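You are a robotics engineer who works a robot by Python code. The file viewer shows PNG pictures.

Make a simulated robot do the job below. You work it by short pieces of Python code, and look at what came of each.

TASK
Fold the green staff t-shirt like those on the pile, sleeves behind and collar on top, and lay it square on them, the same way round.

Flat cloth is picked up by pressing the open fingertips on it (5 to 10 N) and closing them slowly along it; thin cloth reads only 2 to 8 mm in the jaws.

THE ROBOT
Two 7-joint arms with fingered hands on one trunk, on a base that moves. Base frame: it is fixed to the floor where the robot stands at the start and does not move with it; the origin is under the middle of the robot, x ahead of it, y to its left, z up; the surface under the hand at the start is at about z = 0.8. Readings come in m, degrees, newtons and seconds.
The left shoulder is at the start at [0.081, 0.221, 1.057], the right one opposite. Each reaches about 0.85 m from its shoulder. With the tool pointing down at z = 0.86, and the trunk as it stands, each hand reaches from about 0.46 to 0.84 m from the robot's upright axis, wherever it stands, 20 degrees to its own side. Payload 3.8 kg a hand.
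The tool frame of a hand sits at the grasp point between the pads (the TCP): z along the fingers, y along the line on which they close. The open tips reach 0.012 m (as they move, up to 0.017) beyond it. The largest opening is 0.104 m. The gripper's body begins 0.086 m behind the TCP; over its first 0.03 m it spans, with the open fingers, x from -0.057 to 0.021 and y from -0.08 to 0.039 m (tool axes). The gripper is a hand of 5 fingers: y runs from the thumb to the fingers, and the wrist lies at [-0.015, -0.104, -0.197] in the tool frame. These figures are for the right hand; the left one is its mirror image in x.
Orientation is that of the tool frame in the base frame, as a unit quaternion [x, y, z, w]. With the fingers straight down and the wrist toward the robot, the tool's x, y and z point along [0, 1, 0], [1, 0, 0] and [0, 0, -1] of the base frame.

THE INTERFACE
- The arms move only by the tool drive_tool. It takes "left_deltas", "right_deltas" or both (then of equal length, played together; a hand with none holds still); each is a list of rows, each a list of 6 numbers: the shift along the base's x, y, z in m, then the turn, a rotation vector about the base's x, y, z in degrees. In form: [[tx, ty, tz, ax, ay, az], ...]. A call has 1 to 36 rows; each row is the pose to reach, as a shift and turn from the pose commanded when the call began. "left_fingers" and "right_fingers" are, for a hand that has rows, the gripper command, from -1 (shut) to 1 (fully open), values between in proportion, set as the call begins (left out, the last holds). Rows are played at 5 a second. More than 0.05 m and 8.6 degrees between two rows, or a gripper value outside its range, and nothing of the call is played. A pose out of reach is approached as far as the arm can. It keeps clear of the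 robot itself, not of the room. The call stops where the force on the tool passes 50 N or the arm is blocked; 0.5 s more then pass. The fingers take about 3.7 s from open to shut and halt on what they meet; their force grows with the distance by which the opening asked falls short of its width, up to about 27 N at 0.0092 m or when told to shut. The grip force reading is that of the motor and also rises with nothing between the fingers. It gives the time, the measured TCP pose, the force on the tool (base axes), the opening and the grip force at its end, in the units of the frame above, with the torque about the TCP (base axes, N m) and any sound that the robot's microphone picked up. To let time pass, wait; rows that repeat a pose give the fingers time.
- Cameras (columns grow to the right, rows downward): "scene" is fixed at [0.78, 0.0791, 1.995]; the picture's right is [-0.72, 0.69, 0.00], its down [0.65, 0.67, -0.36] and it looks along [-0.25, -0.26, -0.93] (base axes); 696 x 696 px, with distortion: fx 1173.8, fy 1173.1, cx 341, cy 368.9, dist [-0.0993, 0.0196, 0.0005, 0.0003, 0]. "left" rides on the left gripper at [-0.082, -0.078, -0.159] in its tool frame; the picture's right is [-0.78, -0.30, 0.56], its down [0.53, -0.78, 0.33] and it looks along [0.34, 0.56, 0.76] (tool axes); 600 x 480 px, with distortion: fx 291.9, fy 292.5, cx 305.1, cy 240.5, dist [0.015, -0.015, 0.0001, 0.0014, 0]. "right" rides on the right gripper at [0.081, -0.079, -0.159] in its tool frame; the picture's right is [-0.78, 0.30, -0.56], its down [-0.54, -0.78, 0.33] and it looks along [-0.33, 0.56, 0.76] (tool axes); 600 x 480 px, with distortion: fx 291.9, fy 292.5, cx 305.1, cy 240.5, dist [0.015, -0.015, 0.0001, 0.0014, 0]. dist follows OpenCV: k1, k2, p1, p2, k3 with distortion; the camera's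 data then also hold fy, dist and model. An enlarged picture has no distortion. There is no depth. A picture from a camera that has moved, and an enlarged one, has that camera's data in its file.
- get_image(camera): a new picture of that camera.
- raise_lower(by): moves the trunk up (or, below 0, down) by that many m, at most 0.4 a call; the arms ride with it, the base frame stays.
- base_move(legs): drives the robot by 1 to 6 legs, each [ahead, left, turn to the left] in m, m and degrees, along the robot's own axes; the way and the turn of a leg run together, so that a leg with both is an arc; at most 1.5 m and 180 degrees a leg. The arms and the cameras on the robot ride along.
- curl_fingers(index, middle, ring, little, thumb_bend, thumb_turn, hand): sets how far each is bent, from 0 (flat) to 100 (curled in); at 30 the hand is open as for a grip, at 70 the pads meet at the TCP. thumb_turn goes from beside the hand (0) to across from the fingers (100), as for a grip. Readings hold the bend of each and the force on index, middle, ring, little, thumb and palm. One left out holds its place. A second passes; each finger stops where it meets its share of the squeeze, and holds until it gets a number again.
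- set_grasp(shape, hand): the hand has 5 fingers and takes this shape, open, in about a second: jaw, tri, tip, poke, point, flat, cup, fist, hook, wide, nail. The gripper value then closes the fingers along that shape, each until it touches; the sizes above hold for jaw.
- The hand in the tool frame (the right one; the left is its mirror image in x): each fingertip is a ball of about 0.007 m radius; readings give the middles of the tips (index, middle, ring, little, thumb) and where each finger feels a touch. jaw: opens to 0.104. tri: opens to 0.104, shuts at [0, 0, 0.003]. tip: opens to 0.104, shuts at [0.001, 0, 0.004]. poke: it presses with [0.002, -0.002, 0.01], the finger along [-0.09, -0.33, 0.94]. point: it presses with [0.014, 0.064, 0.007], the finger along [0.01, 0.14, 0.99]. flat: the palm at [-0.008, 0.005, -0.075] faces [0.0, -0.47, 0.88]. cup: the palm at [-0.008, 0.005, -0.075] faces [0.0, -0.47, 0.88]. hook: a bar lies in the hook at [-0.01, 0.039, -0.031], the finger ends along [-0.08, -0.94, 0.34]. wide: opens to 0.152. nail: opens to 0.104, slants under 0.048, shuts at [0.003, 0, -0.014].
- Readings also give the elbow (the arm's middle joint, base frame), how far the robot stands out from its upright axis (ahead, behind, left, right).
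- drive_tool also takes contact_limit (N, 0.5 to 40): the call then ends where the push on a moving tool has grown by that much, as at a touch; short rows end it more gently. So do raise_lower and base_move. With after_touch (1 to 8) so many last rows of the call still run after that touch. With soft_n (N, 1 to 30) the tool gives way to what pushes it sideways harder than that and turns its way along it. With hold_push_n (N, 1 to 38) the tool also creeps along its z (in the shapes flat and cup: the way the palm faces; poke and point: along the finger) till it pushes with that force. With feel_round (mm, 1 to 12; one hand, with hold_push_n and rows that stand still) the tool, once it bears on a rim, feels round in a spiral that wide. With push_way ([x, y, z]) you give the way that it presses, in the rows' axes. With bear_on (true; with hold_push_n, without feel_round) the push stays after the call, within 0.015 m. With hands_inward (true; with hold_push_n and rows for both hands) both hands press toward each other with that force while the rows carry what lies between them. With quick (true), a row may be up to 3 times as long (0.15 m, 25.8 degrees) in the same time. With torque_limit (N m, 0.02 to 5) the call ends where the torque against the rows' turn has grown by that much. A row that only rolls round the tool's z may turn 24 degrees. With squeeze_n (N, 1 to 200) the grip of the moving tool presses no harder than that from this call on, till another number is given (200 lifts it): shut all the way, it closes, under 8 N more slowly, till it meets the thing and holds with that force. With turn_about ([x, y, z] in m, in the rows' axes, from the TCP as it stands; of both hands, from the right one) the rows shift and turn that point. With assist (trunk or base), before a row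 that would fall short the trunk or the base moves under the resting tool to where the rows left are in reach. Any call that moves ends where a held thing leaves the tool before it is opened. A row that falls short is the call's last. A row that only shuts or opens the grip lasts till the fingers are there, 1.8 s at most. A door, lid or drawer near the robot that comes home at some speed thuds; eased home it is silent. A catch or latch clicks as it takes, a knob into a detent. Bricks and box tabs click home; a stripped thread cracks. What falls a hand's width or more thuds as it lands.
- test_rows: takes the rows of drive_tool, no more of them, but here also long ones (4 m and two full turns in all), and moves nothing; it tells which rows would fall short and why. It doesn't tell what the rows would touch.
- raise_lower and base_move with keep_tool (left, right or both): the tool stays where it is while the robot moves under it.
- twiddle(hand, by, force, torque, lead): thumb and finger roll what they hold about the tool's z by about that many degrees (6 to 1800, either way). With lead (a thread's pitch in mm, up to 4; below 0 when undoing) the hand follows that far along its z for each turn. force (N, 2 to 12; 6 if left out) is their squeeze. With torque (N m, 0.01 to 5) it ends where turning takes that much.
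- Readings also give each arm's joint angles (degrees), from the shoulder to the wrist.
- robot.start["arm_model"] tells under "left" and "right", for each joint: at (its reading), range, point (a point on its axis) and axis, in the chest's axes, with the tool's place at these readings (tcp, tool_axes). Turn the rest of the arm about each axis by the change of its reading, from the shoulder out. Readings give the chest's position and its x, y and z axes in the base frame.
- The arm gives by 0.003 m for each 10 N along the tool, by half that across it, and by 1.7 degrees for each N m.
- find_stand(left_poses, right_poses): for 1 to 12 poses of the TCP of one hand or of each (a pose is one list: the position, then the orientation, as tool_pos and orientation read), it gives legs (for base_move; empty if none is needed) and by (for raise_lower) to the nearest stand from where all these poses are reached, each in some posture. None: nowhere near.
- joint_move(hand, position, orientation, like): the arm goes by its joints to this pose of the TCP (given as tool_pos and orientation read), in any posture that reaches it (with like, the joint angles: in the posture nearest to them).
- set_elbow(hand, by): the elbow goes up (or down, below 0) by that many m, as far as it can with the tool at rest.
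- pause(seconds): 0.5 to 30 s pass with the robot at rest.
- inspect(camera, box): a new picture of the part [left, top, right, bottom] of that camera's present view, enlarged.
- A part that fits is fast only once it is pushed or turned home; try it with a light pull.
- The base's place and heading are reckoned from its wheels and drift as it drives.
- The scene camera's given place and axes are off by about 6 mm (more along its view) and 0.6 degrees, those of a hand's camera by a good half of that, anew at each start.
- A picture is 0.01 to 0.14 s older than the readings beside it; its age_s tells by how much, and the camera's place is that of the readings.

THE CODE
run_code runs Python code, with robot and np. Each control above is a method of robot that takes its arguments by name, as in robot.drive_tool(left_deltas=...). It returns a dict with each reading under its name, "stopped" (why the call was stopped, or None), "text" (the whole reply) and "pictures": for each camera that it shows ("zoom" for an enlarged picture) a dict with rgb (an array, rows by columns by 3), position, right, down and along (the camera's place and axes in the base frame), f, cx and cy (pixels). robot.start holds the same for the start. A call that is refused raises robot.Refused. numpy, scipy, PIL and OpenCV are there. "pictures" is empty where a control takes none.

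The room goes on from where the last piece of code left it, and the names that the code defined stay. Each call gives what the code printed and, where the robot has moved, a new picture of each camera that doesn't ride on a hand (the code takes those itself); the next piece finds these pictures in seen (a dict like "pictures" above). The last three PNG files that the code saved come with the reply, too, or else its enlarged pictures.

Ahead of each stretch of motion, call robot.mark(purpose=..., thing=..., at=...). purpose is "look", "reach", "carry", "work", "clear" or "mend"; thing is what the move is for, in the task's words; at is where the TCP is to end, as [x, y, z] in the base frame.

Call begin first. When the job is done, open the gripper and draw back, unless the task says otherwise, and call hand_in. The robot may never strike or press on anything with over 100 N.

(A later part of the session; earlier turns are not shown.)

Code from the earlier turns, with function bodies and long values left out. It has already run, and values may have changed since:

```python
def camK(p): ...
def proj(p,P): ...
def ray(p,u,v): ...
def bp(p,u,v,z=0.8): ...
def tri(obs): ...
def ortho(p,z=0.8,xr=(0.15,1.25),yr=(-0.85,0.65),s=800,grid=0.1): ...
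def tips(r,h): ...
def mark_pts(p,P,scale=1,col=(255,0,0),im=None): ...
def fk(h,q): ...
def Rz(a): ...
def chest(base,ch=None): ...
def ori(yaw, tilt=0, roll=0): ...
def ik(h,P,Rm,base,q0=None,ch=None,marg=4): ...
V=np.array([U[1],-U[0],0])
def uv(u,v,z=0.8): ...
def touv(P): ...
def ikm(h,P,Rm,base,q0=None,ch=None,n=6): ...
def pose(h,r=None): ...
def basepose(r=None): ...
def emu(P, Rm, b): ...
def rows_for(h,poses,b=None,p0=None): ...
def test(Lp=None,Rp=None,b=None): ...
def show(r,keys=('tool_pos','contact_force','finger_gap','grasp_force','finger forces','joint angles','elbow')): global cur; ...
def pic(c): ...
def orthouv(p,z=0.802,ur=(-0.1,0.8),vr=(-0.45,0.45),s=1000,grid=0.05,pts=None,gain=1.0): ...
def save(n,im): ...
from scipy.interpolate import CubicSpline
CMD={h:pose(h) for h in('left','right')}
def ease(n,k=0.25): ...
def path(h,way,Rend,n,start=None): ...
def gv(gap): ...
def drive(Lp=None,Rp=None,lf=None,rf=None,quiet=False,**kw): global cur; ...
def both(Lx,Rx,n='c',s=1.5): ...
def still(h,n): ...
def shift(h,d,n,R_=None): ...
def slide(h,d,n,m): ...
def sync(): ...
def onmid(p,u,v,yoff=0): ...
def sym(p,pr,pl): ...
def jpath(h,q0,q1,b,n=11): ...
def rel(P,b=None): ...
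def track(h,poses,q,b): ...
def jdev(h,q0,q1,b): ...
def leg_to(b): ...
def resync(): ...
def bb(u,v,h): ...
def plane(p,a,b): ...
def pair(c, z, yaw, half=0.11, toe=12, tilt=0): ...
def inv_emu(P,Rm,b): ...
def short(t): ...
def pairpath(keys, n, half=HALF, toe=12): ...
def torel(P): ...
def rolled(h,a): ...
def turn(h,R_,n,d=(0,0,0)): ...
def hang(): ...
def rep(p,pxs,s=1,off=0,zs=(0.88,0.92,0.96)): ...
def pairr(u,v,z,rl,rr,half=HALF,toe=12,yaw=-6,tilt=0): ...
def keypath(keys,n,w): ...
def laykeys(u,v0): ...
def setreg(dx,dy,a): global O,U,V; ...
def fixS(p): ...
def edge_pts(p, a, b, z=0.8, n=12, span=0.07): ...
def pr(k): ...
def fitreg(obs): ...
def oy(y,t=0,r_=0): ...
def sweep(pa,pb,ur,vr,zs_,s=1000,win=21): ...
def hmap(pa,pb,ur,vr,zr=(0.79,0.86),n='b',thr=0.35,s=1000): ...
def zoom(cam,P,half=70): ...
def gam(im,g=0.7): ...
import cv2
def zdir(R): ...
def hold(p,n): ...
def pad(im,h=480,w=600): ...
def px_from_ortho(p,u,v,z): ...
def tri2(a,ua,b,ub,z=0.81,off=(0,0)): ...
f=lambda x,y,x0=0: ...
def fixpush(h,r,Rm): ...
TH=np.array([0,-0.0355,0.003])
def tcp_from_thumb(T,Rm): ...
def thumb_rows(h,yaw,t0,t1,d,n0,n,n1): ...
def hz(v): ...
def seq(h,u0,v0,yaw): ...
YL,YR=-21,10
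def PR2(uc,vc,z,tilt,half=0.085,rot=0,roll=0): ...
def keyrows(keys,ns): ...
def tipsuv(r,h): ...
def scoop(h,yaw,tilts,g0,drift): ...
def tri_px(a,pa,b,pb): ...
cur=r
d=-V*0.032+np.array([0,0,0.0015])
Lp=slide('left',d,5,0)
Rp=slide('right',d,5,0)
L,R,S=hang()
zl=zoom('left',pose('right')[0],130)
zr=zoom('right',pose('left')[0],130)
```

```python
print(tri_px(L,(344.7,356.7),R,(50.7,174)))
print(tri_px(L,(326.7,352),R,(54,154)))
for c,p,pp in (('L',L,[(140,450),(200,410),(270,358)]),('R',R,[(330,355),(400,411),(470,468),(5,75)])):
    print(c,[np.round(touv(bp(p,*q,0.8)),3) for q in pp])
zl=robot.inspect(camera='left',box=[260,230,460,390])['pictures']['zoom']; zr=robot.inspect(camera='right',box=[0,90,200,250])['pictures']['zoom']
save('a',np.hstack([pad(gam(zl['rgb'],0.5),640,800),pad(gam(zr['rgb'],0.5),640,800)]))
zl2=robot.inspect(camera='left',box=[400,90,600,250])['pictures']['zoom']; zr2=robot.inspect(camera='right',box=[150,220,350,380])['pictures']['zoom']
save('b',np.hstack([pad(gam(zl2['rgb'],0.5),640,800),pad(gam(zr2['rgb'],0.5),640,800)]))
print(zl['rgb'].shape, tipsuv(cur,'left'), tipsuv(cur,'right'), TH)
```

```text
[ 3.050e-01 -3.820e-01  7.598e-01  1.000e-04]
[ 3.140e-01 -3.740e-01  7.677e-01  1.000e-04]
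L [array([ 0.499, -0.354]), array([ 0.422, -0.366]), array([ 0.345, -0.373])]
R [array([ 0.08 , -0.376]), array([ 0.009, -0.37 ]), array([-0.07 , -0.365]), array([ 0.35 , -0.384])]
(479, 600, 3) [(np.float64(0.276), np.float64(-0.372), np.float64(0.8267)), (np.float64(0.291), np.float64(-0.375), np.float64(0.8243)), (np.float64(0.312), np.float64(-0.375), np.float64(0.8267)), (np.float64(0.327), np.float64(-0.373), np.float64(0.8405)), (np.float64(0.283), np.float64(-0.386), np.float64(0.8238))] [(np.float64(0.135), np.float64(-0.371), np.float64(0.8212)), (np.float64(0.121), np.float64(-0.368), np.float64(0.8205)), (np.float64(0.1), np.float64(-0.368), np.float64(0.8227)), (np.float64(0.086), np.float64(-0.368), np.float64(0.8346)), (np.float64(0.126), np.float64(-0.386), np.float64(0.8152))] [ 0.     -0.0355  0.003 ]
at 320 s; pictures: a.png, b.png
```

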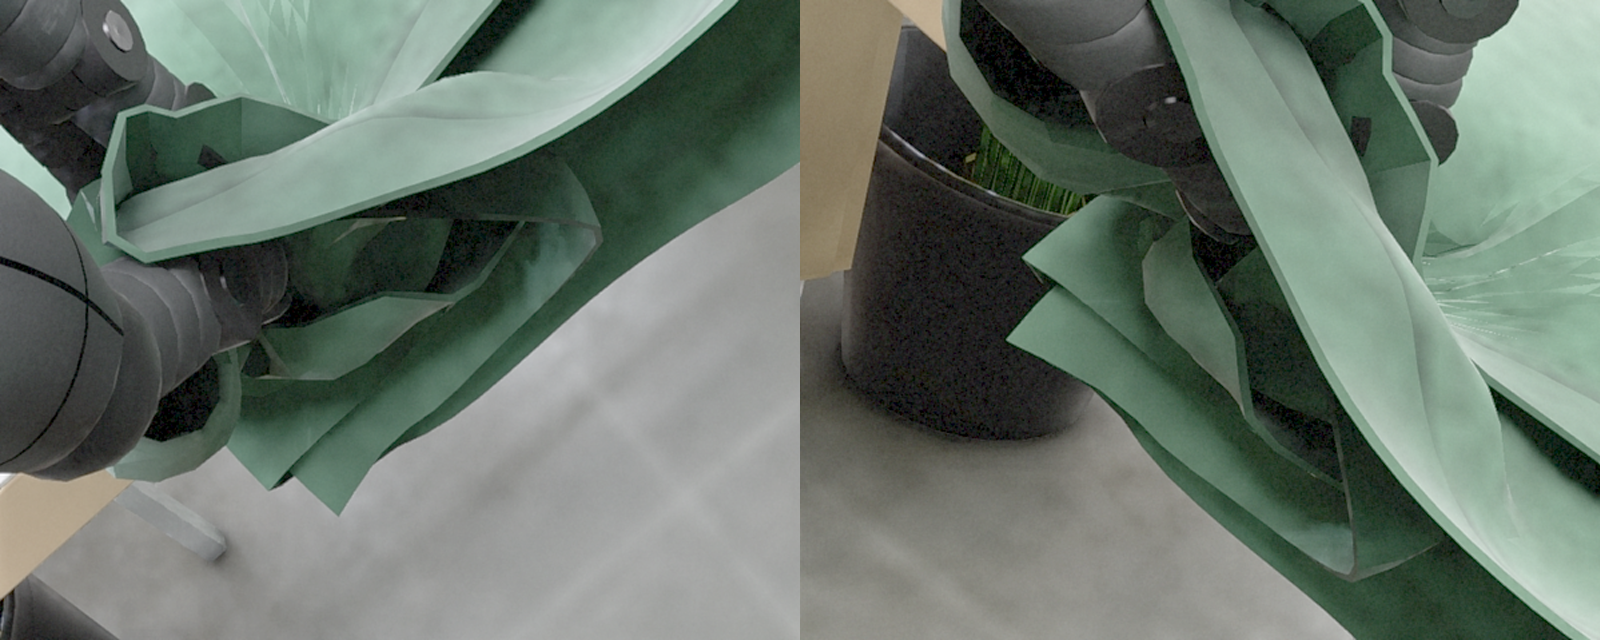

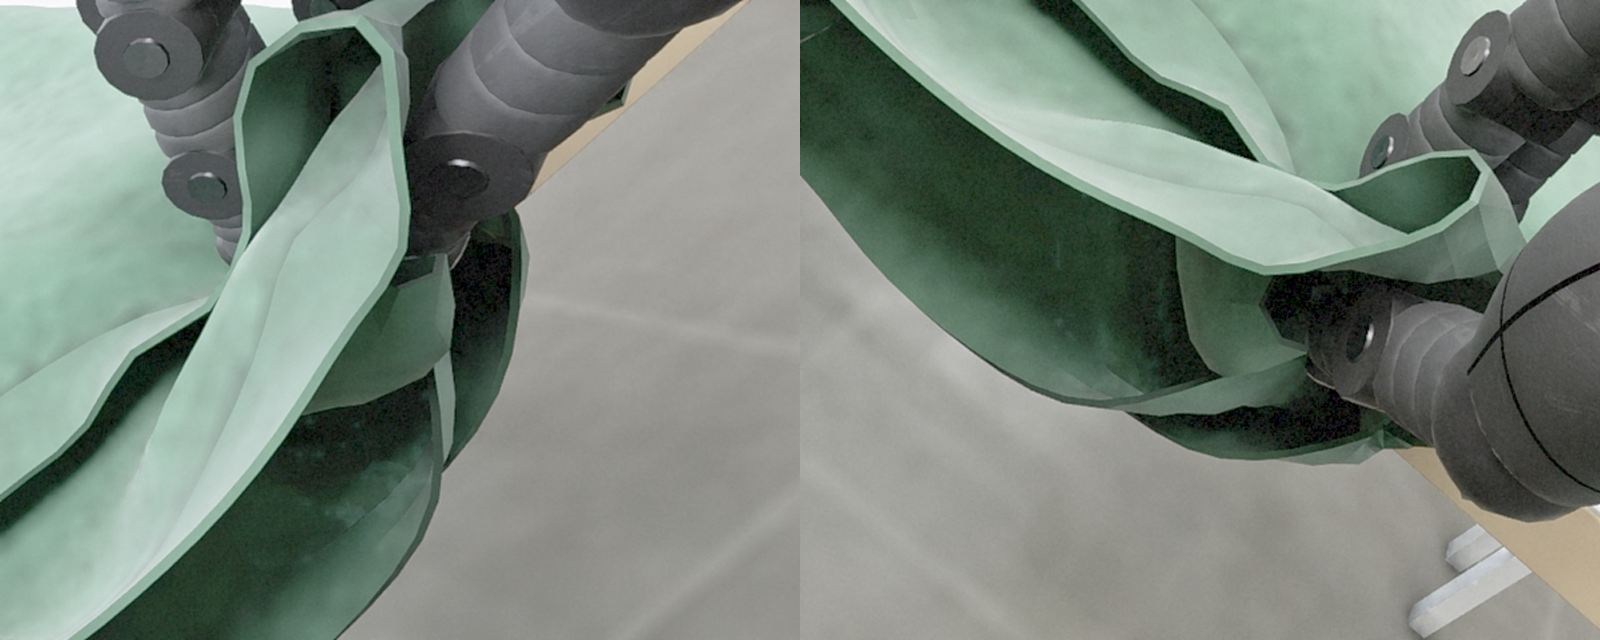

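```python
j=tri_px(L,(515.5,134.5),R,(290,304.5)); print(j)
Pj=uv(j[0],j[1],j[2]); P,Rm=pose('right'); print('IP joint (disc) in tool',Rm.T@(Pj-P), cur['right_fingertips'][4], cur['right_bend'], cur['left_bend'])
print('crease',tri_px(L,(260+600/4,230+240/4),R,(550/4,90+578/4)))
print('cams',touv(L['position']),L['position'][2],touv(R['position']),R['position'][2])
# hem edge rays
for q in [(353,347),(380,325),(410,302),(450,278),(480,256),(503,228)]:
    print('L',q,[np.round(touv(bp(L,*q,z)),3) for z in (0.76,0.775,0.79)])
for q in [(72,186),(100,218),(135,248),(170,290),(200,313)]:
    print('R',q,[np.round(touv(bp(R,*q,z)),3) for z in (0.76,0.775,0.79)])
# table underside edge
for q in [(140,480),(215,417),(280,358)]:
    print('under',q,[np.round(touv(bp(L,*q,z)),3) for z in (0.76,0.77,0.78)])
print(robot.start['arm_model']['left'])
for tl in (55,65,75,85):
  for yw in (-21,-35):
    a=path('left',[uv(0.285,-0.43,0.80),uv(0.275,-0.42,0.745)],oy(yw,tl),10); b=path('left',[uv(0.275,-0.375,0.745)],oy(yw,tl),3,start=a[-1]); c=path('left',[uv(0.28,-0.37,0.815)],oy(yw,tl),4,start=b[-1])
    print(tl,yw,test(a+b+c,None)[:400])
```

```text
[ 1.300e-01 -3.890e-01  8.213e-01  1.000e-04]
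IP joint (disc) in tool [ 0.00700152 -0.01117559 -0.00325612] [0.0026, -0.0122, 0.003] [69.0, 70.0, 72.0, 72.0, 66.0, 100.0] [65.0, 70.0, 72.0, 72.0, 71.0, 100.0]
crease [ 0.234  -0.383   0.7719  0.0009]
cams [ 0.242 -0.533] 0.9426 [ 0.168 -0.527] 0.9378
L (353, 347) [array([ 0.296, -0.38 ]), array([ 0.291, -0.393]), array([ 0.287, -0.406])]
L (380, 325) [array([ 0.268, -0.381]), array([ 0.266, -0.393]), array([ 0.264, -0.406])]
L (410, 302) [array([ 0.24 , -0.382]), array([ 0.24 , -0.394]), array([ 0.24 , -0.407])]
L (450, 278) [array([ 0.207, -0.388]), array([ 0.21, -0.4 ]), array([ 0.213, -0.412])]
L (480, 256) [array([ 0.182, -0.39 ]), array([ 0.187, -0.401]), array([ 0.192, -0.413])]
L (503, 228) [array([ 0.157, -0.384]), array([ 0.164, -0.396]), array([ 0.171, -0.408])]
R (72, 186) [array([ 0.292, -0.378]), array([ 0.281, -0.391]), array([ 0.271, -0.403])]
R (100, 218) [array([ 0.262, -0.383]), array([ 0.254, -0.395]), array([ 0.246, -0.407])]
R (135, 248) [array([ 0.231, -0.383]), array([ 0.226, -0.395]), array([ 0.221, -0.407])]
R (170, 290) [array([ 0.193, -0.39 ]), array([ 0.191, -0.402]), array([ 0.189, -0.413])]
R (200, 313) [array([ 0.167, -0.388]), array([ 0.167, -0.4  ]), array([ 0.167, -0.412])]
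under (140, 480) [array([ 0.558, -0.339]), array([ 0.541, -0.35 ]), array([ 0.524, -0.361])]
under (215, 417) [array([ 0.45, -0.34]), array([ 0.438, -0.351]), array([ 0.427, -0.362])]
under (280, 358) [array([ 0.363, -0.337]), array([ 0.357, -0.348]), array([ 0.35 , -0.359])]
{'at': [126.05, 23.57, -74.46, 80.57, 74.64, -96.95, 54.45], 'range': [[-66.0, 170.0], [-23.0, 147.0], [-147.0, 147.0], [2.0, 144.0], [-164.0, 164.0], [-115.0, 115.0], [-172.0, 172.0]], 'point': [[0.0396, 0.1522, 0.0002], [0.0396, 0.2212, 0.0002], [0.1046, 0.2562, 0.0475], [0.2605, 0.3118, 0.1709], [0.3101, 0.2432, 0.2397], [0.3709, 0.0636, 0.3569], [0.4138, 0.0638, 0.3224]], 'axis': [[0.0, -1.0, 0.0001], [-0.5887, 0.0001, 0.8083], [-0.7409, -0.3998, -0.5396], [0.6538, -0.2457, -0.7157], [-0.2729, 0.8056, -0.5259], [-0.5074, -0.585, -0.6328], [-0.7783, -0.0041, 0.6279]], 'slides': [False, False, False, False, False, False, False], 'tcp': [0.5204, 0.0493, 0.1911], 'tool_axes': [[-0.006, 1.0, -0.0009], [0.9698, 0.006, 0.2438], [0.2438, 0.0006, -0.9698]]}
55 -21 every row is in reach
55 -35 every row is in reach
65 -21 every row is in reach
65 -35 every row is in reach
75 -21 every row is in reach
75 -35 every row is in reach
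85 -21 every row is in reach
85 -35 every row is in reach
at 320 s; pictures: scene
```

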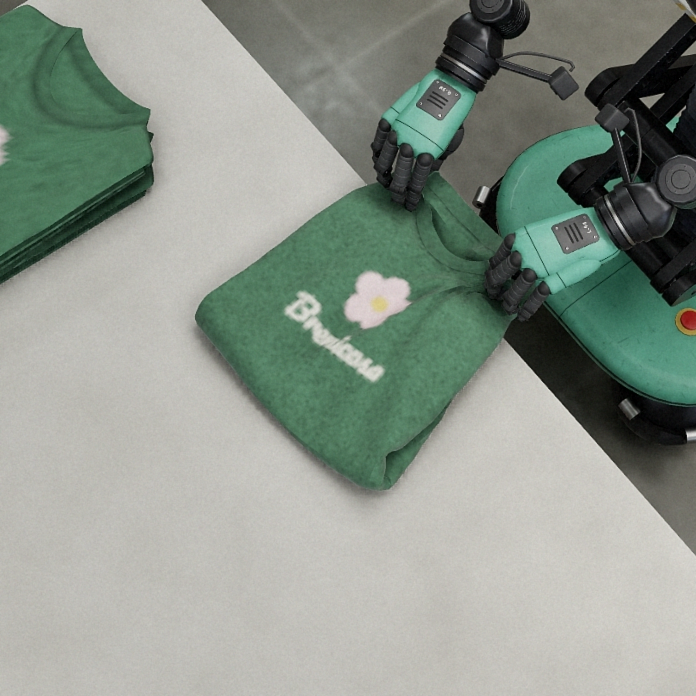

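```python
def edgefit(p,xs,yr):
    im=p['rgb'].astype(float); out=[];out2=[]
    for x in xs:
        y0,y1=yr(x); col=im[y0:y1,x-1:x+2].mean(1); b=col[:,2]
        g=np.diff(cv2.GaussianBlur(b.reshape(-1,1),(1,3),0).ravel()); k=np.argmin(g)
        out.append(np.round(touv(bp(p,x,y0+k+0.5,0.8)),4))
    return np.array(out)
print(edgefit(L,range(140,280,15),lambda x:(max(0,int(470-(x-130)*0.80)-25),min(480,int(470-(x-130)*0.80)+20))))
print(edgefit(R,range(345,470,15),lambda x:(max(0,int(350+(x-335)*0.80)-25),min(480,int(350+(x-335)*0.80)+20))))
for nm,a,b in (('mcp',(553,85),(312,320)),):
    j=tri_px(L,a,R,b); print(nm,j,Rm.T@(uv(*j[:3])-P))
im=np.ascontiguousarray(cv2.resize(gam(L['rgb'],0.6),None,fx=2,fy=2,interpolation=cv2.INTER_CUBIC))
im2=np.ascontiguousarray(cv2.resize(gam(R['rgb'],0.6),None,fx=2,fy=2,interpolation=cv2.INTER_CUBIC))
for p,I in((L,im),(R,im2)):
    for h in('left','right'):
        for t in tips(cur,h):
            q=proj(p,t)[0]*2; cv2.circle(I,(int(q[0]),int(q[1])),4,(255,0,255),-1)
        Ph,Rh=pose(h)
        for s in (0.02,0.04,0.06):
            q=proj(p,tips(cur,h)[4]-Rh@np.array([0,0.5,0.866])*s)[0]*2; cv2.circle(I,(int(q[0]),int(q[1])),3,(255,255,0),-1)
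    for u in np.arange(-0.1,0.6,0.02):
        for z in (0.8,0.77):
            q=proj(p,uv(u,-0.362,z))[0]*2; cv2.circle(I,(int(q[0]),int(q[1])),2,(255,0,0),-1)
save('a',im); save('b',im2)
```

```text
[[ 0.496 -0.361]
 [ 0.477 -0.361]
 [ 0.458 -0.36 ]
 [ 0.44  -0.361]
 [ 0.422 -0.36 ]
 [ 0.405 -0.36 ]
 [ 0.387 -0.359]
 [ 0.37  -0.359]
 [ 0.353 -0.359]
 [ 0.338 -0.365]]
[[ 0.069 -0.359]
 [ 0.053 -0.355]
 [ 0.037 -0.355]
 [ 0.02  -0.354]
 [ 0.003 -0.354]
 [-0.014 -0.354]
 [-0.032 -0.354]
 [-0.05  -0.354]
 [-0.068 -0.353]]
mcp [ 0.125  -0.415   0.8475  0.0042] [ 0.00939454 -0.02519014 -0.03768439]
at 320 s; pictures: a.png, b.png
```

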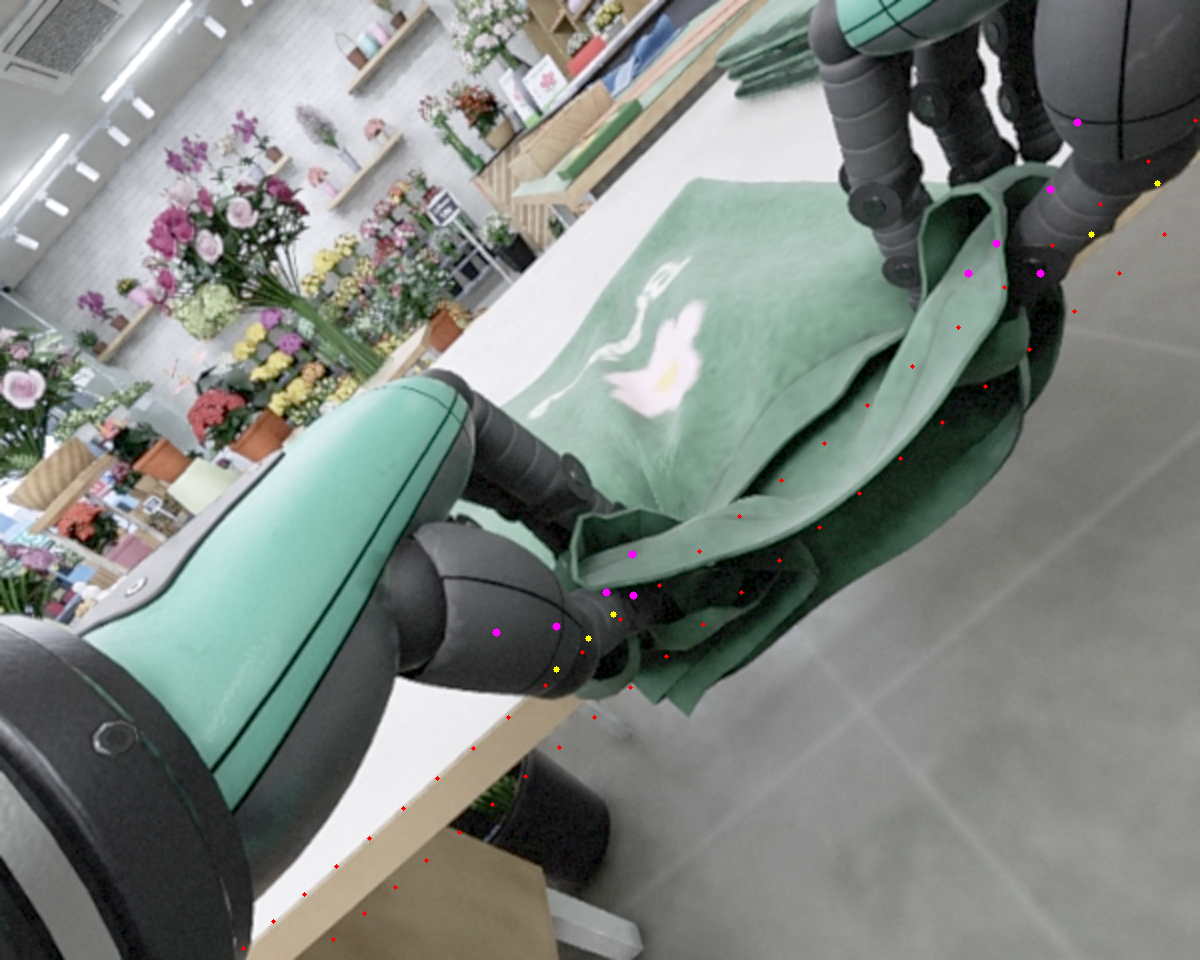

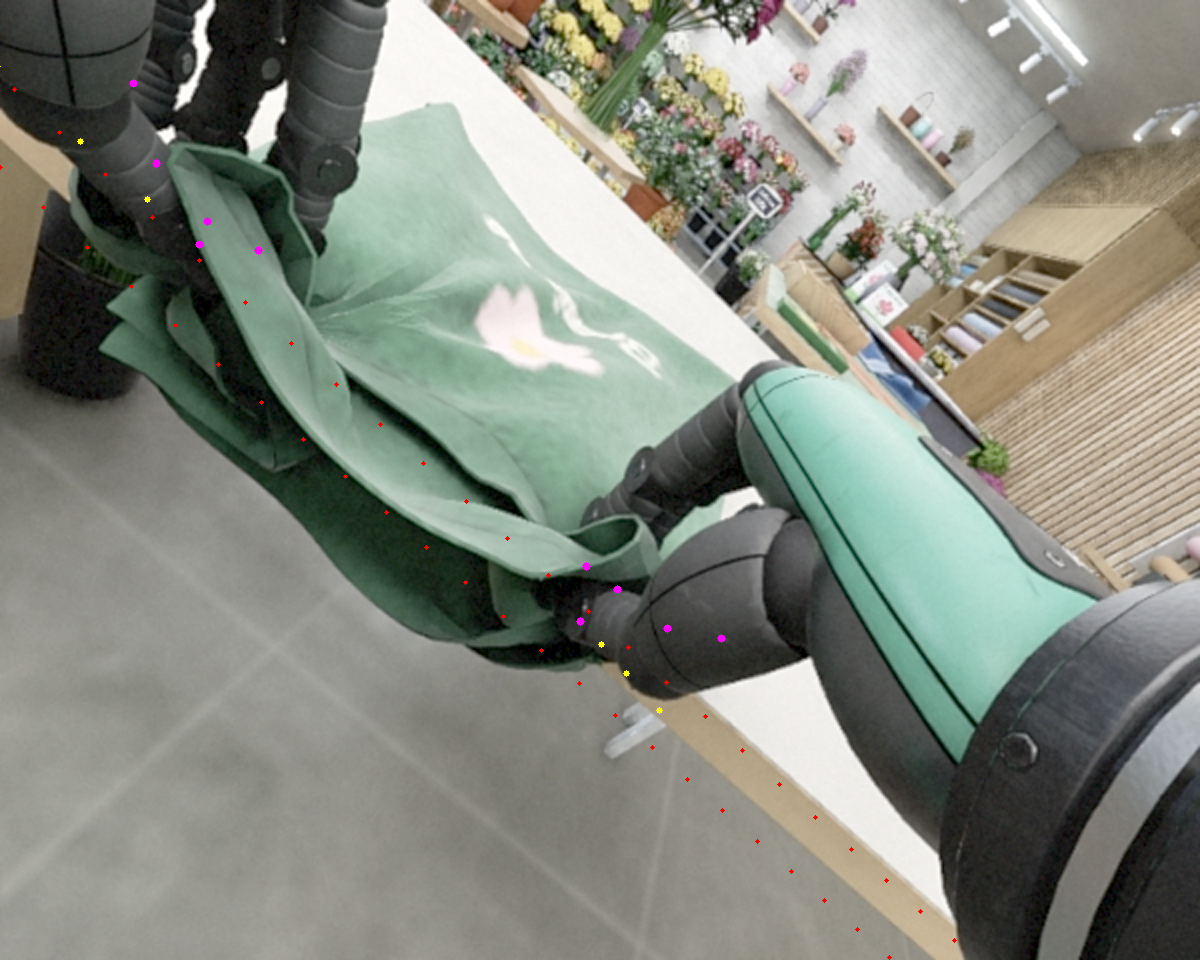

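```python
Lp=path('left',[uv(0.286,-0.402,0.828),uv(0.286,-0.417,0.815),uv(0.284,-0.414,0.800)],oy(YL,80),18)
t=test(Lp,None); print(t)
if t.startswith('every'):
    robot.mark(purpose='mend',thing='green staff t-shirt (regrip under the hem)',at=[float(x) for x in Lp[-1][0]])
    r=drive(Lp,None,lf=1.0,quiet=False)
    print(tipsuv(r,'left'))
    L,R,S=hang()
    zr=robot.inspect(camera='right',box=[0,80,300,320])['pictures']['zoom']
    save('a',pad(gam(zr['rgb'],0.55),800,1000))
```

```text
every row is in reach
t 324.2 stopped None base [-0.2091, -0.2193, -4.6] chest [-0.1658, -0.2216, 1.0687]
left {'tool_pos': [0.2649, -0.1868, 0.8011], 'contact_force': [0.6, 0.7, 1.4], 'finger_gap': 0.0972, 'grasp_force': 0.1, 'finger forces': [0.1, 0.0, 0.0, 0.0, 0.0, 0.0], 'joint angles': [53.1, 49.5, -100.1, 114.7, -90.4, -82.3, 123.0], 'elbow': [0.0371, 0.187, 0.8909]}
   uv [ 0.283 -0.414]
right {'tool_pos': [0.2897, -0.346, 0.8228], 'contact_force': [0.2, -0.2, 0.8], 'finger_gap': 0.0, 'grasp_force': 27.0, 'finger forces': [0.0, 0.1, 0.1, 0.0, 0.1, 0.0], 'joint angles': [90.8, 59.5, -96.4, 135.9, 12.4, -62.1, 81.8], 'elbow': [0.001, -0.695, 1.016]}
   uv [ 0.127 -0.376]
  NOTE ["left joints allow a turn about the tool's z of: [90.0, -150.0]"]
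[(np.float64(0.274), np.float64(-0.404), np.float64(0.8589)), (np.float64(0.29), np.float64(-0.397), np.float64(0.8588)), (np.float64(0.308), np.float64(-0.398), np.float64(0.8607)), (np.float64(0.326), np.float64(-0.411), np.float64(0.8606)), (np.float64(0.286), np.float64(-0.423), np.float64(0.7427))]
at 325 s; pictures: scene, c.png, a.png
```

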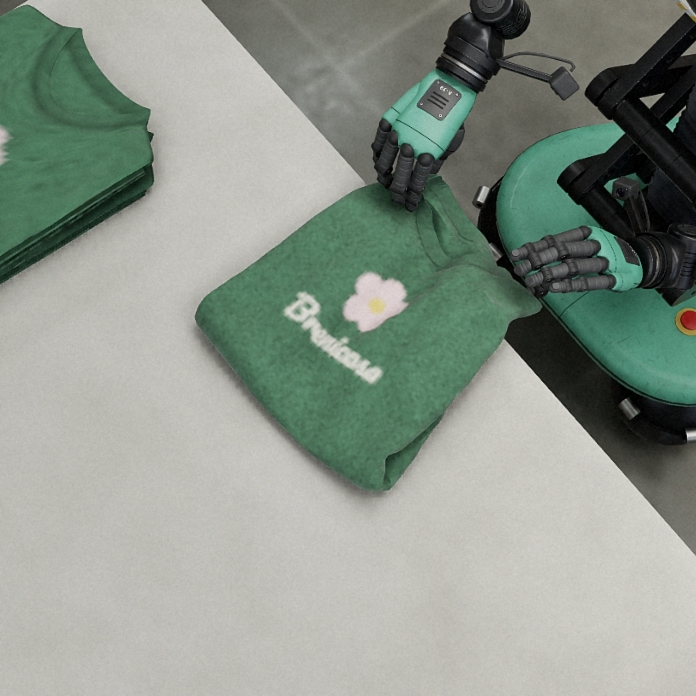

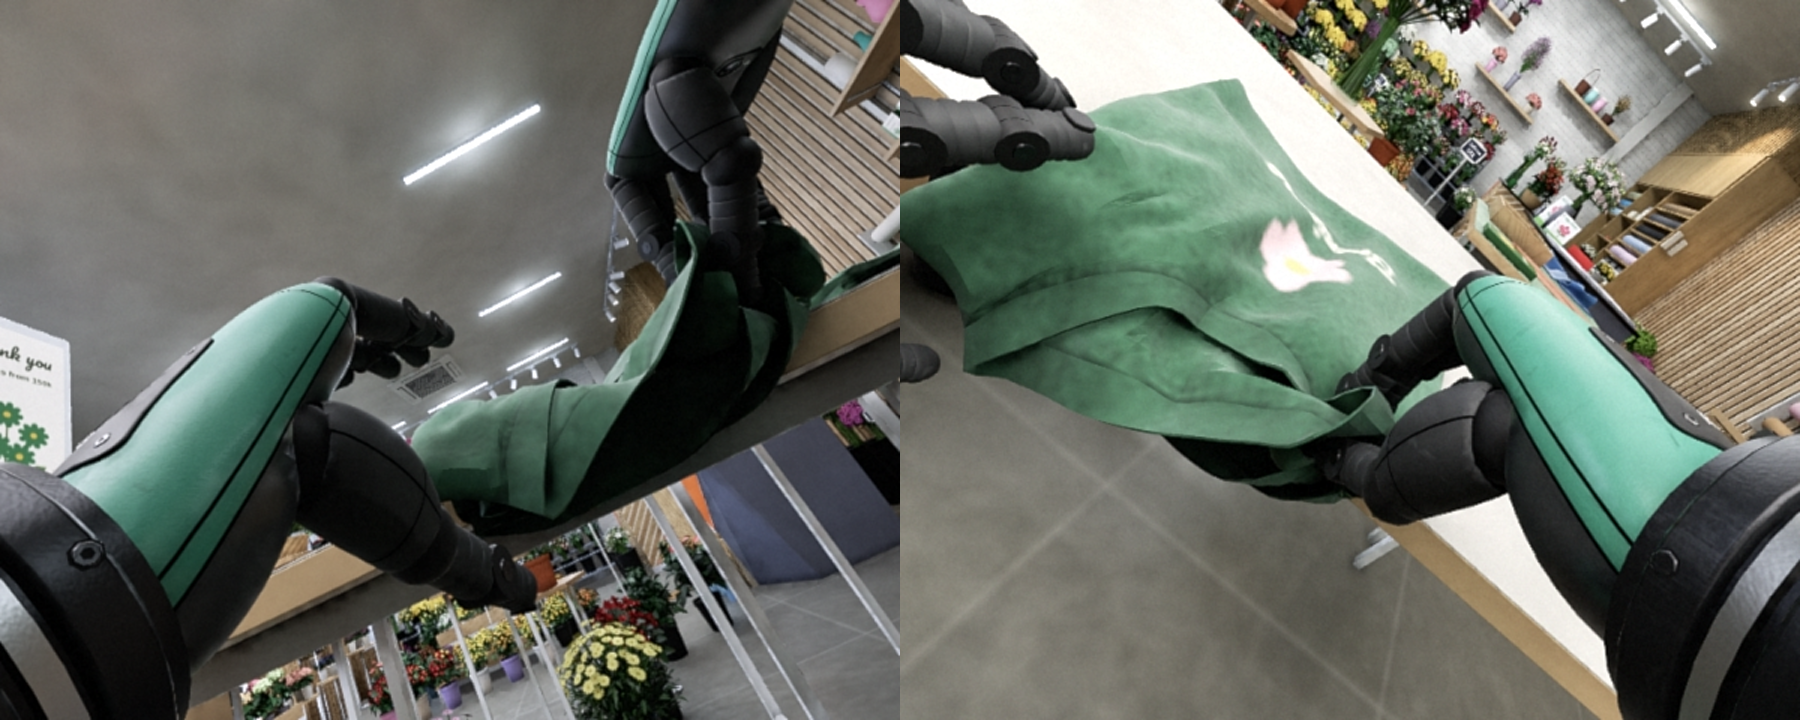

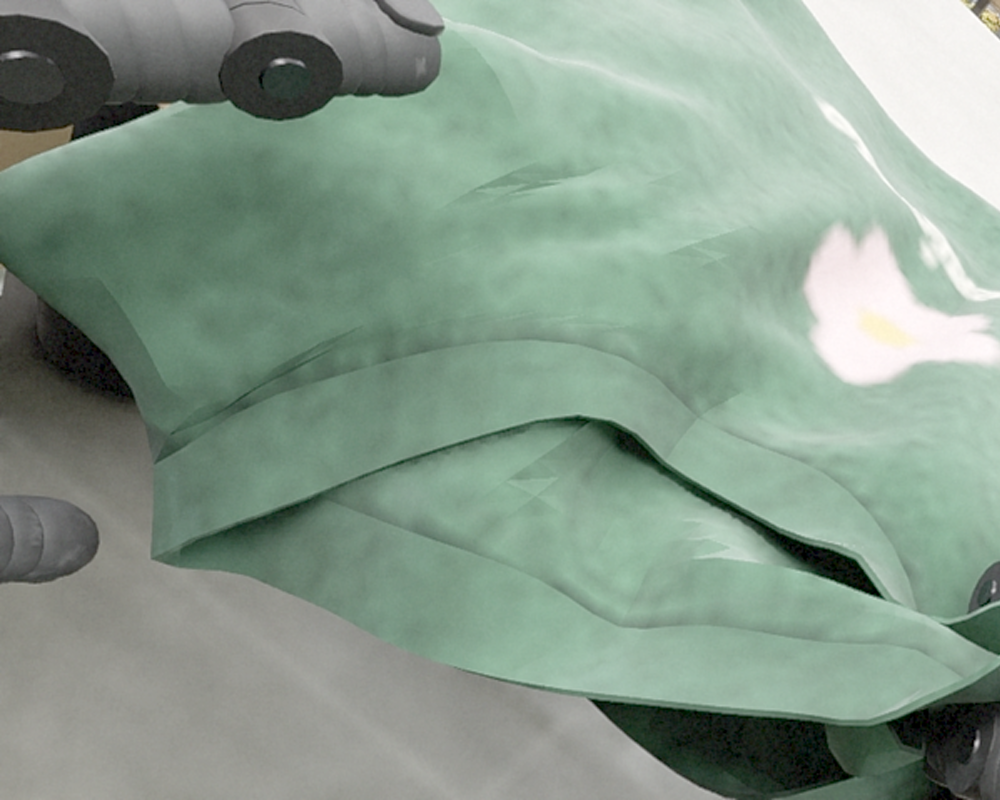

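```python
print('thumb end',tri_px(L,(357,403),R,(27,242)))
print('collar tip',tri_px(L,(369,345),R,(46,247)))
zl=robot.inspect(camera='left',box=[250,240,475,420])['pictures']['zoom']
I=np.ascontiguousarray(pad(gam(zl['rgb'],0.45),960,1200)); sc=960/zl['rgb'].shape[0]
for u in np.arange(0.16,0.34,0.02):
    for z,c in ((0.76,(255,0,0)),(0.775,(255,255,0))):
        q=proj(zl,uv(u,-0.381,z))[0]*sc; cv2.circle(I,(int(q[0]),int(q[1])),3,c,-1); cv2.putText(I,f'{u:.2f}',(int(q[0])+3,int(q[1])),0,0.4,c,1)
q=proj(zl,tips(cur,'left')[4])[0]*sc; cv2.circle(I,(int(q[0]),int(q[1])),5,(255,0,255),-1)
save('a',I)
print(touv(L['position']),L['position'][2])
zl2=robot.inspect(camera='left',box=[400,120,600,280])['pictures']['zoom']
save('b',pad(gam(zl2['rgb'],0.42),800,1000))
```

```text
thumb end [ 0.282  -0.411   0.7323  0.0033]
collar tip [ 0.261  -0.42    0.7568  0.0027]
[ 0.251 -0.6  ] 0.7503
at 329 s; pictures: a.png, b.png
```

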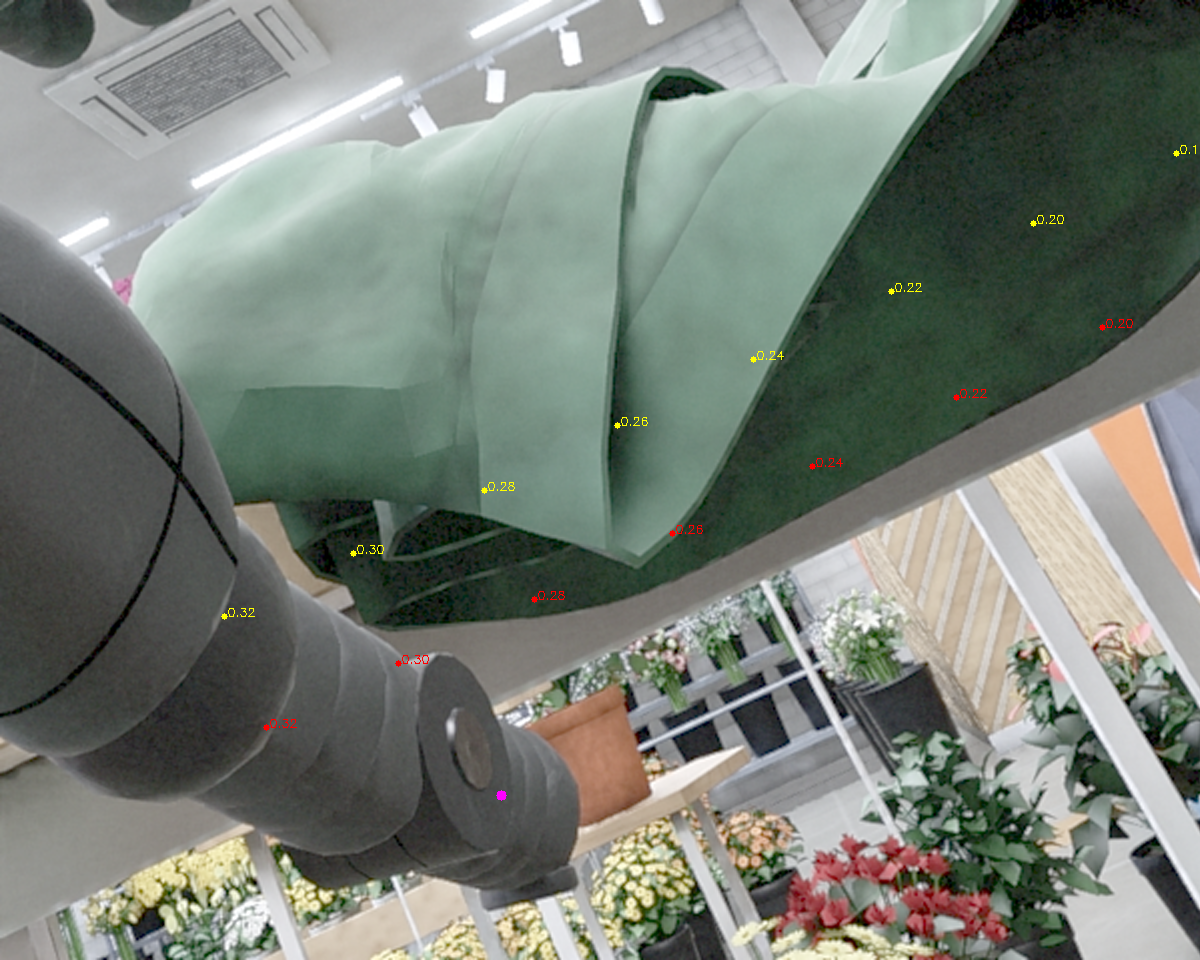

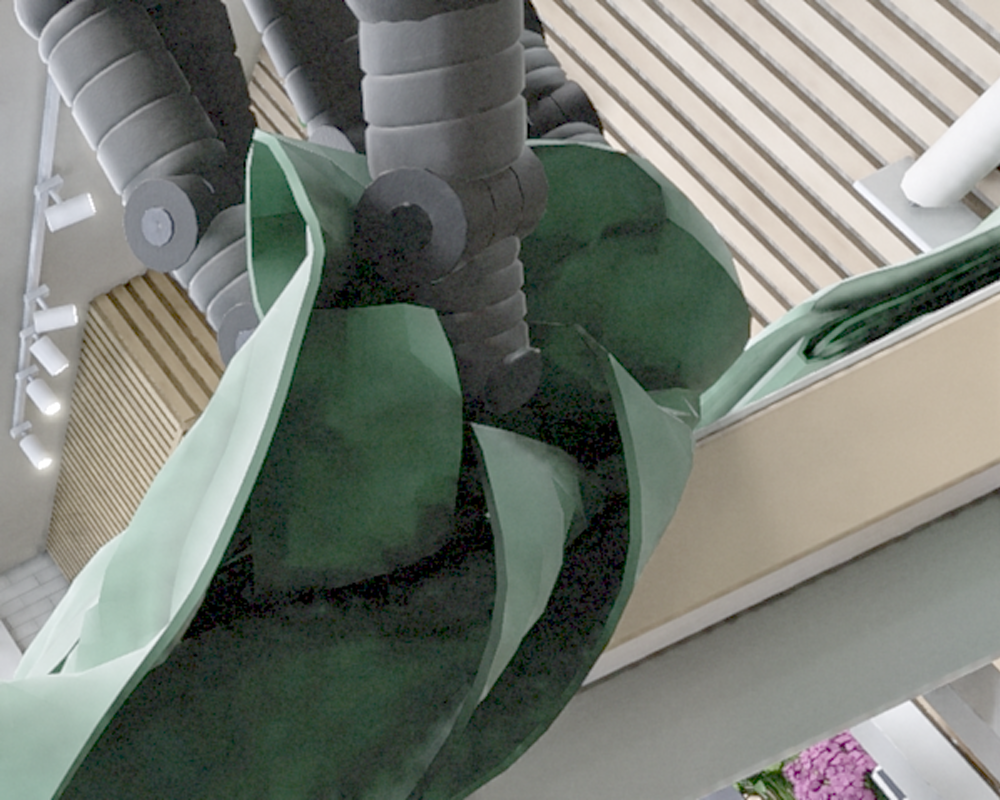

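```python
def from_thumb(T,yaw,tilt,g):
    Rm=oy(yaw,tilt); return (np.array(T)-Rm@np.array([0,-(g/2+0.008),0.003]),Rm)
e=from_thumb(uv(0.28,-0.366,0.734),YL,100,0.104); m=from_thumb(uv(0.283,-0.402,0.733),YL,92,0.104)
Lp=path('left',[m[0],e[0]],e[1],8)
t=test(Lp,None); print(t, touv(e[0]),e[0])
for p,Rm in Lp: 
    T=p+Rm@np.array([0,-0.06,0.003]); print(np.round(touv(T),3),round(T[2],3))
if t.startswith('every'):
    robot.mark(purpose='mend',thing='green staff t-shirt (regrip under the hem)',at=[float(x) for x in Lp[-1][0]])
    r=drive(Lp,None)
    print(tipsuv(r,'left'))
    L,R,S=hang()
    zl=robot.inspect(camera='left',box=[250,240,500,440])['pictures']['zoom']
    save('a',pad(gam(zl['rgb'],0.45),800,1000))
```

```text
every row is in reach [ 0.283 -0.379] [ 0.30021311 -0.18990613  0.79256752]
[ 0.286 -0.419] 0.738
[ 0.285 -0.413] 0.734
[ 0.284 -0.404] 0.732
[ 0.283 -0.395] 0.731
[ 0.282 -0.386] 0.732
[ 0.281 -0.377] 0.733
[ 0.28  -0.369] 0.734
[ 0.28  -0.366] 0.734
t 333.5 stopped None base [-0.2091, -0.2193, -4.6] chest [-0.1659, -0.2215, 1.0687]
left {'tool_pos': [0.2999, -0.1895, 0.7937], 'contact_force': [0.8, 0.9, 1.7], 'finger_gap': 0.0972, 'grasp_force': 0.1, 'finger forces': [0.0, 0.0, 0.1, 0.1, 0.1, 0.1], 'joint angles': [52.7, 36.3, -97.9, 88.4, -103.8, -95.5, 136.8], 'elbow': [0.0571, 0.131, 0.859]}
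   uv [ 0.284 -0.379]
right {'tool_pos': [0.2896, -0.3457, 0.823], 'contact_force': [0.2, -0.4, 0.7], 'finger_gap': 0.0, 'grasp_force': 26.7, 'finger forces': [0.0, 0.0, 0.1, 0.0, 0.0, 0.0], 'joint angles': [90.8, 59.5, -96.4, 135.9, 12.4, -62.1, 81.8], 'elbow': [0.001, -0.695, 1.016]}
   uv [ 0.127 -0.376]
  NOTE ["left joints allow a turn about the tool's z of: [110.0, -50.0]"]
[(np.float64(0.28), np.float64(-0.389), np.float64(0.8523)), (np.float64(0.296), np.float64(-0.382), np.float64(0.853)), (np.float64(0.314), np.float64(-0.383), np.float64(0.853)), (np.float64(0.332), np.float64(-0.396), np.float64(0.8466)), (np.float64(0.281), np.float64(-0.368), np.float64(0.7357))]
at 335 s; pictures: scene, c.png, a.png
```

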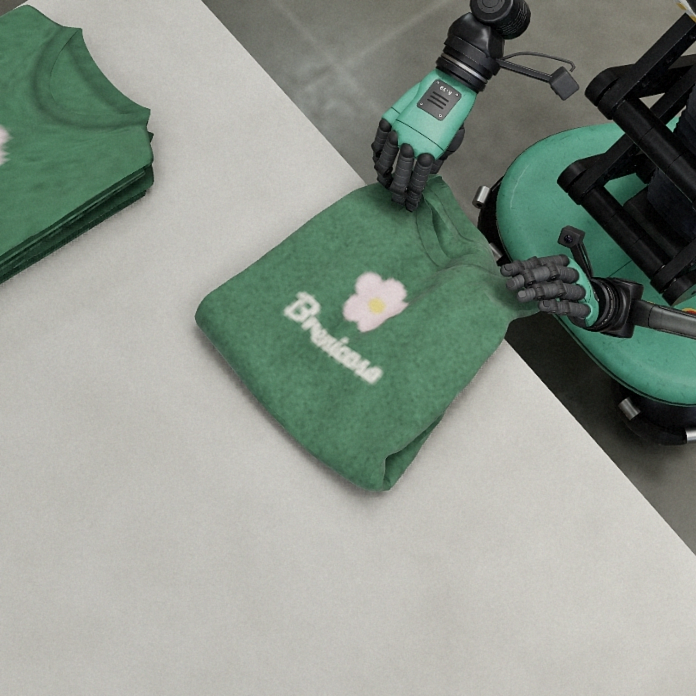

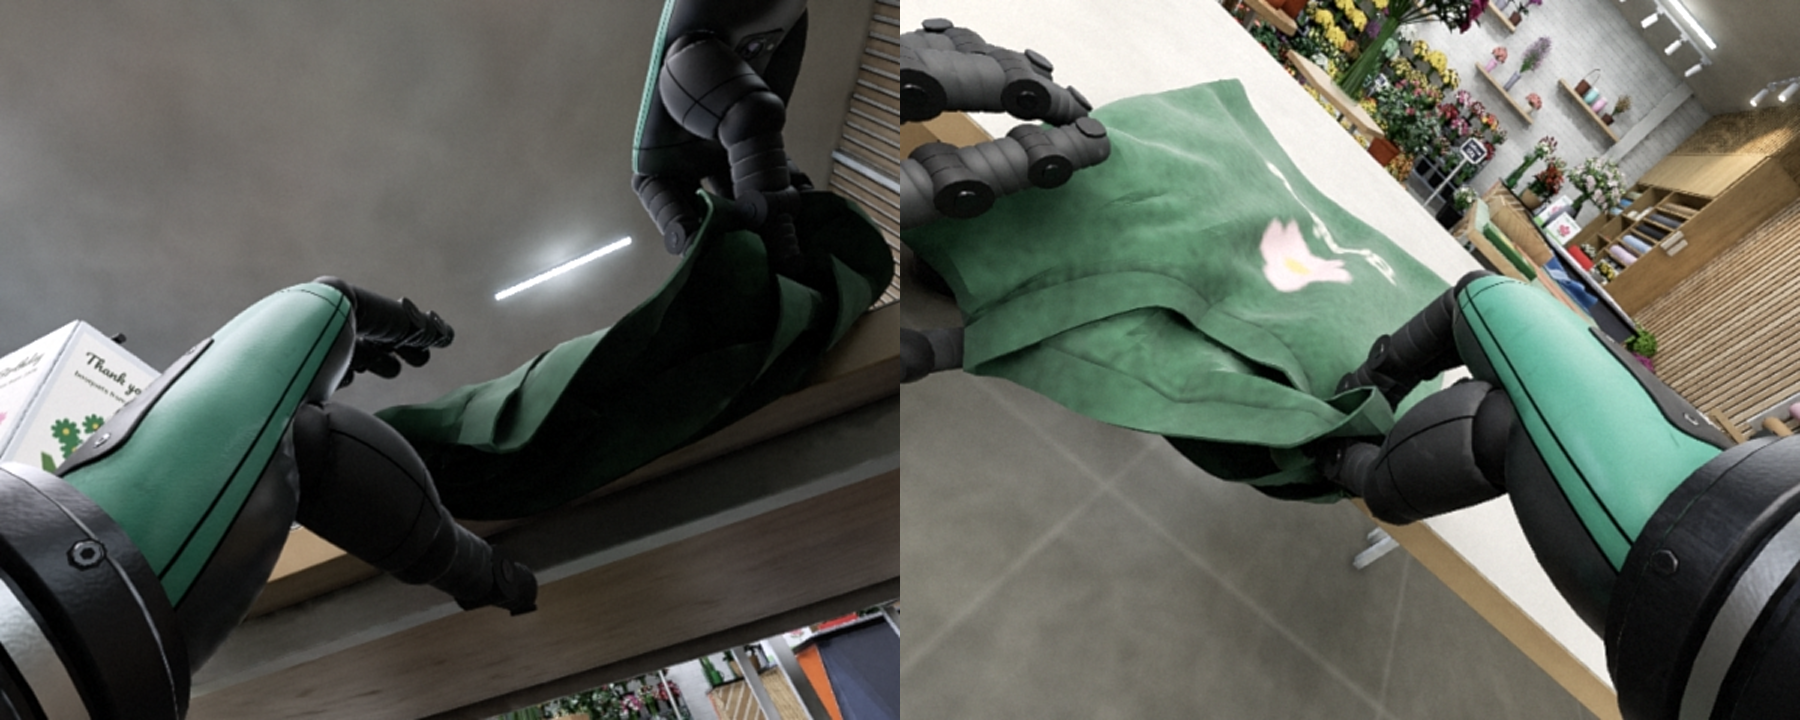

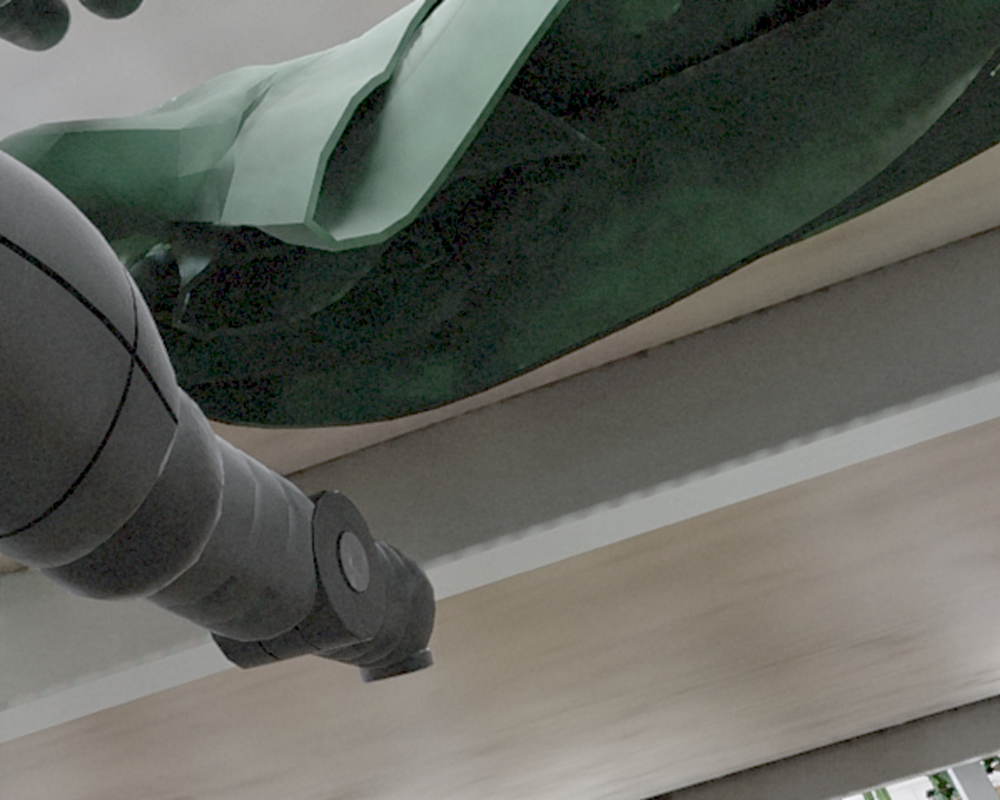

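```python
def thumb_scoop(h,yaw,keys,g0,g1,n):
    # keys: (u,v,z,tilt) of the thumb tip at equal steps of time
    K=np.array(keys,float); cs=CubicSpline(np.linspace(0,n,len(K)),K,bc_type='natural'); out=[]
    for k in range(1,n+1):
        u,v,z,tl=cs(k); g=max(g1,g0-0.0056*k); out.append(from_thumb(uv(u,v,z),yaw,tl,g))
    return out
Lp=thumb_scoop('left',YL,[(0.28,-0.366,0.734,100),(0.28,-0.372,0.749,97),(0.28,-0.382,0.766,93),(0.28,-0.387,0.785,89),(0.28,-0.386,0.803,85)],0.104,0.05,10)
t=test(Lp,None); print(t)
if t.startswith('every'):
    robot.mark(purpose='mend',thing='green staff t-shirt (regrip under the hem)',at=[float(x) for x in Lp[-1][0]])
    r=drive(Lp,None,lf=gv(0.05))
    print(tipsuv(r,'left'))
    L,R,S=hang()
    zl=robot.inspect(camera='left',box=[230,200,480,400])['pictures']['zoom']
    zr=robot.inspect(camera='right',box=[0,80,300,320])['pictures']['zoom']
    save('a',np.hstack([pad(gam(zl['rgb'],0.45),720,900),pad(gam(zr['rgb'],0.55),720,900)]))
```

```text
every row is in reach
t 339.8 stopped None base [-0.2091, -0.2193, -4.6] chest [-0.1661, -0.2216, 1.0692]
left {'tool_pos': [0.2924, -0.1925, 0.8371], 'contact_force': [0.5, 0.5, 1.3], 'finger_gap': 0.0493, 'grasp_force': 0.0, 'finger forces': [0.1, 0.0, 0.0, 0.0, 0.0, 0.0], 'joint angles': [56.2, 48.2, -97.2, 113.5, -90.2, -81.5, 123.7], 'elbow': [0.0489, 0.1811, 0.8959]}
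   uv [ 0.28  -0.386]
right {'tool_pos': [0.2896, -0.3458, 0.8229], 'contact_force': [0.0, -0.3, 0.7], 'finger_gap': 0.0, 'grasp_force': 27.0, 'finger forces': [0.0, 0.0, 0.0, 0.0, 0.1, 0.0], 'joint angles': [90.7, 59.5, -96.5, 135.8, 12.3, -62.1, 81.8], 'elbow': [0.001, -0.695, 1.016]}
   uv [ 0.127 -0.376]
  NOTE ["left joints allow a turn about the tool's z of: [90.0, -160.0]"]
[(np.float64(0.273), np.float64(-0.381), np.float64(0.869)), (np.float64(0.288), np.float64(-0.377), np.float64(0.8685)), (np.float64(0.307), np.float64(-0.376), np.float64(0.8684)), (np.float64(0.323), np.float64(-0.385), np.float64(0.872)), (np.float64(0.28), np.float64(-0.386), np.float64(0.8039))]
at 341 s; pictures: scene, c.png, a.png
```

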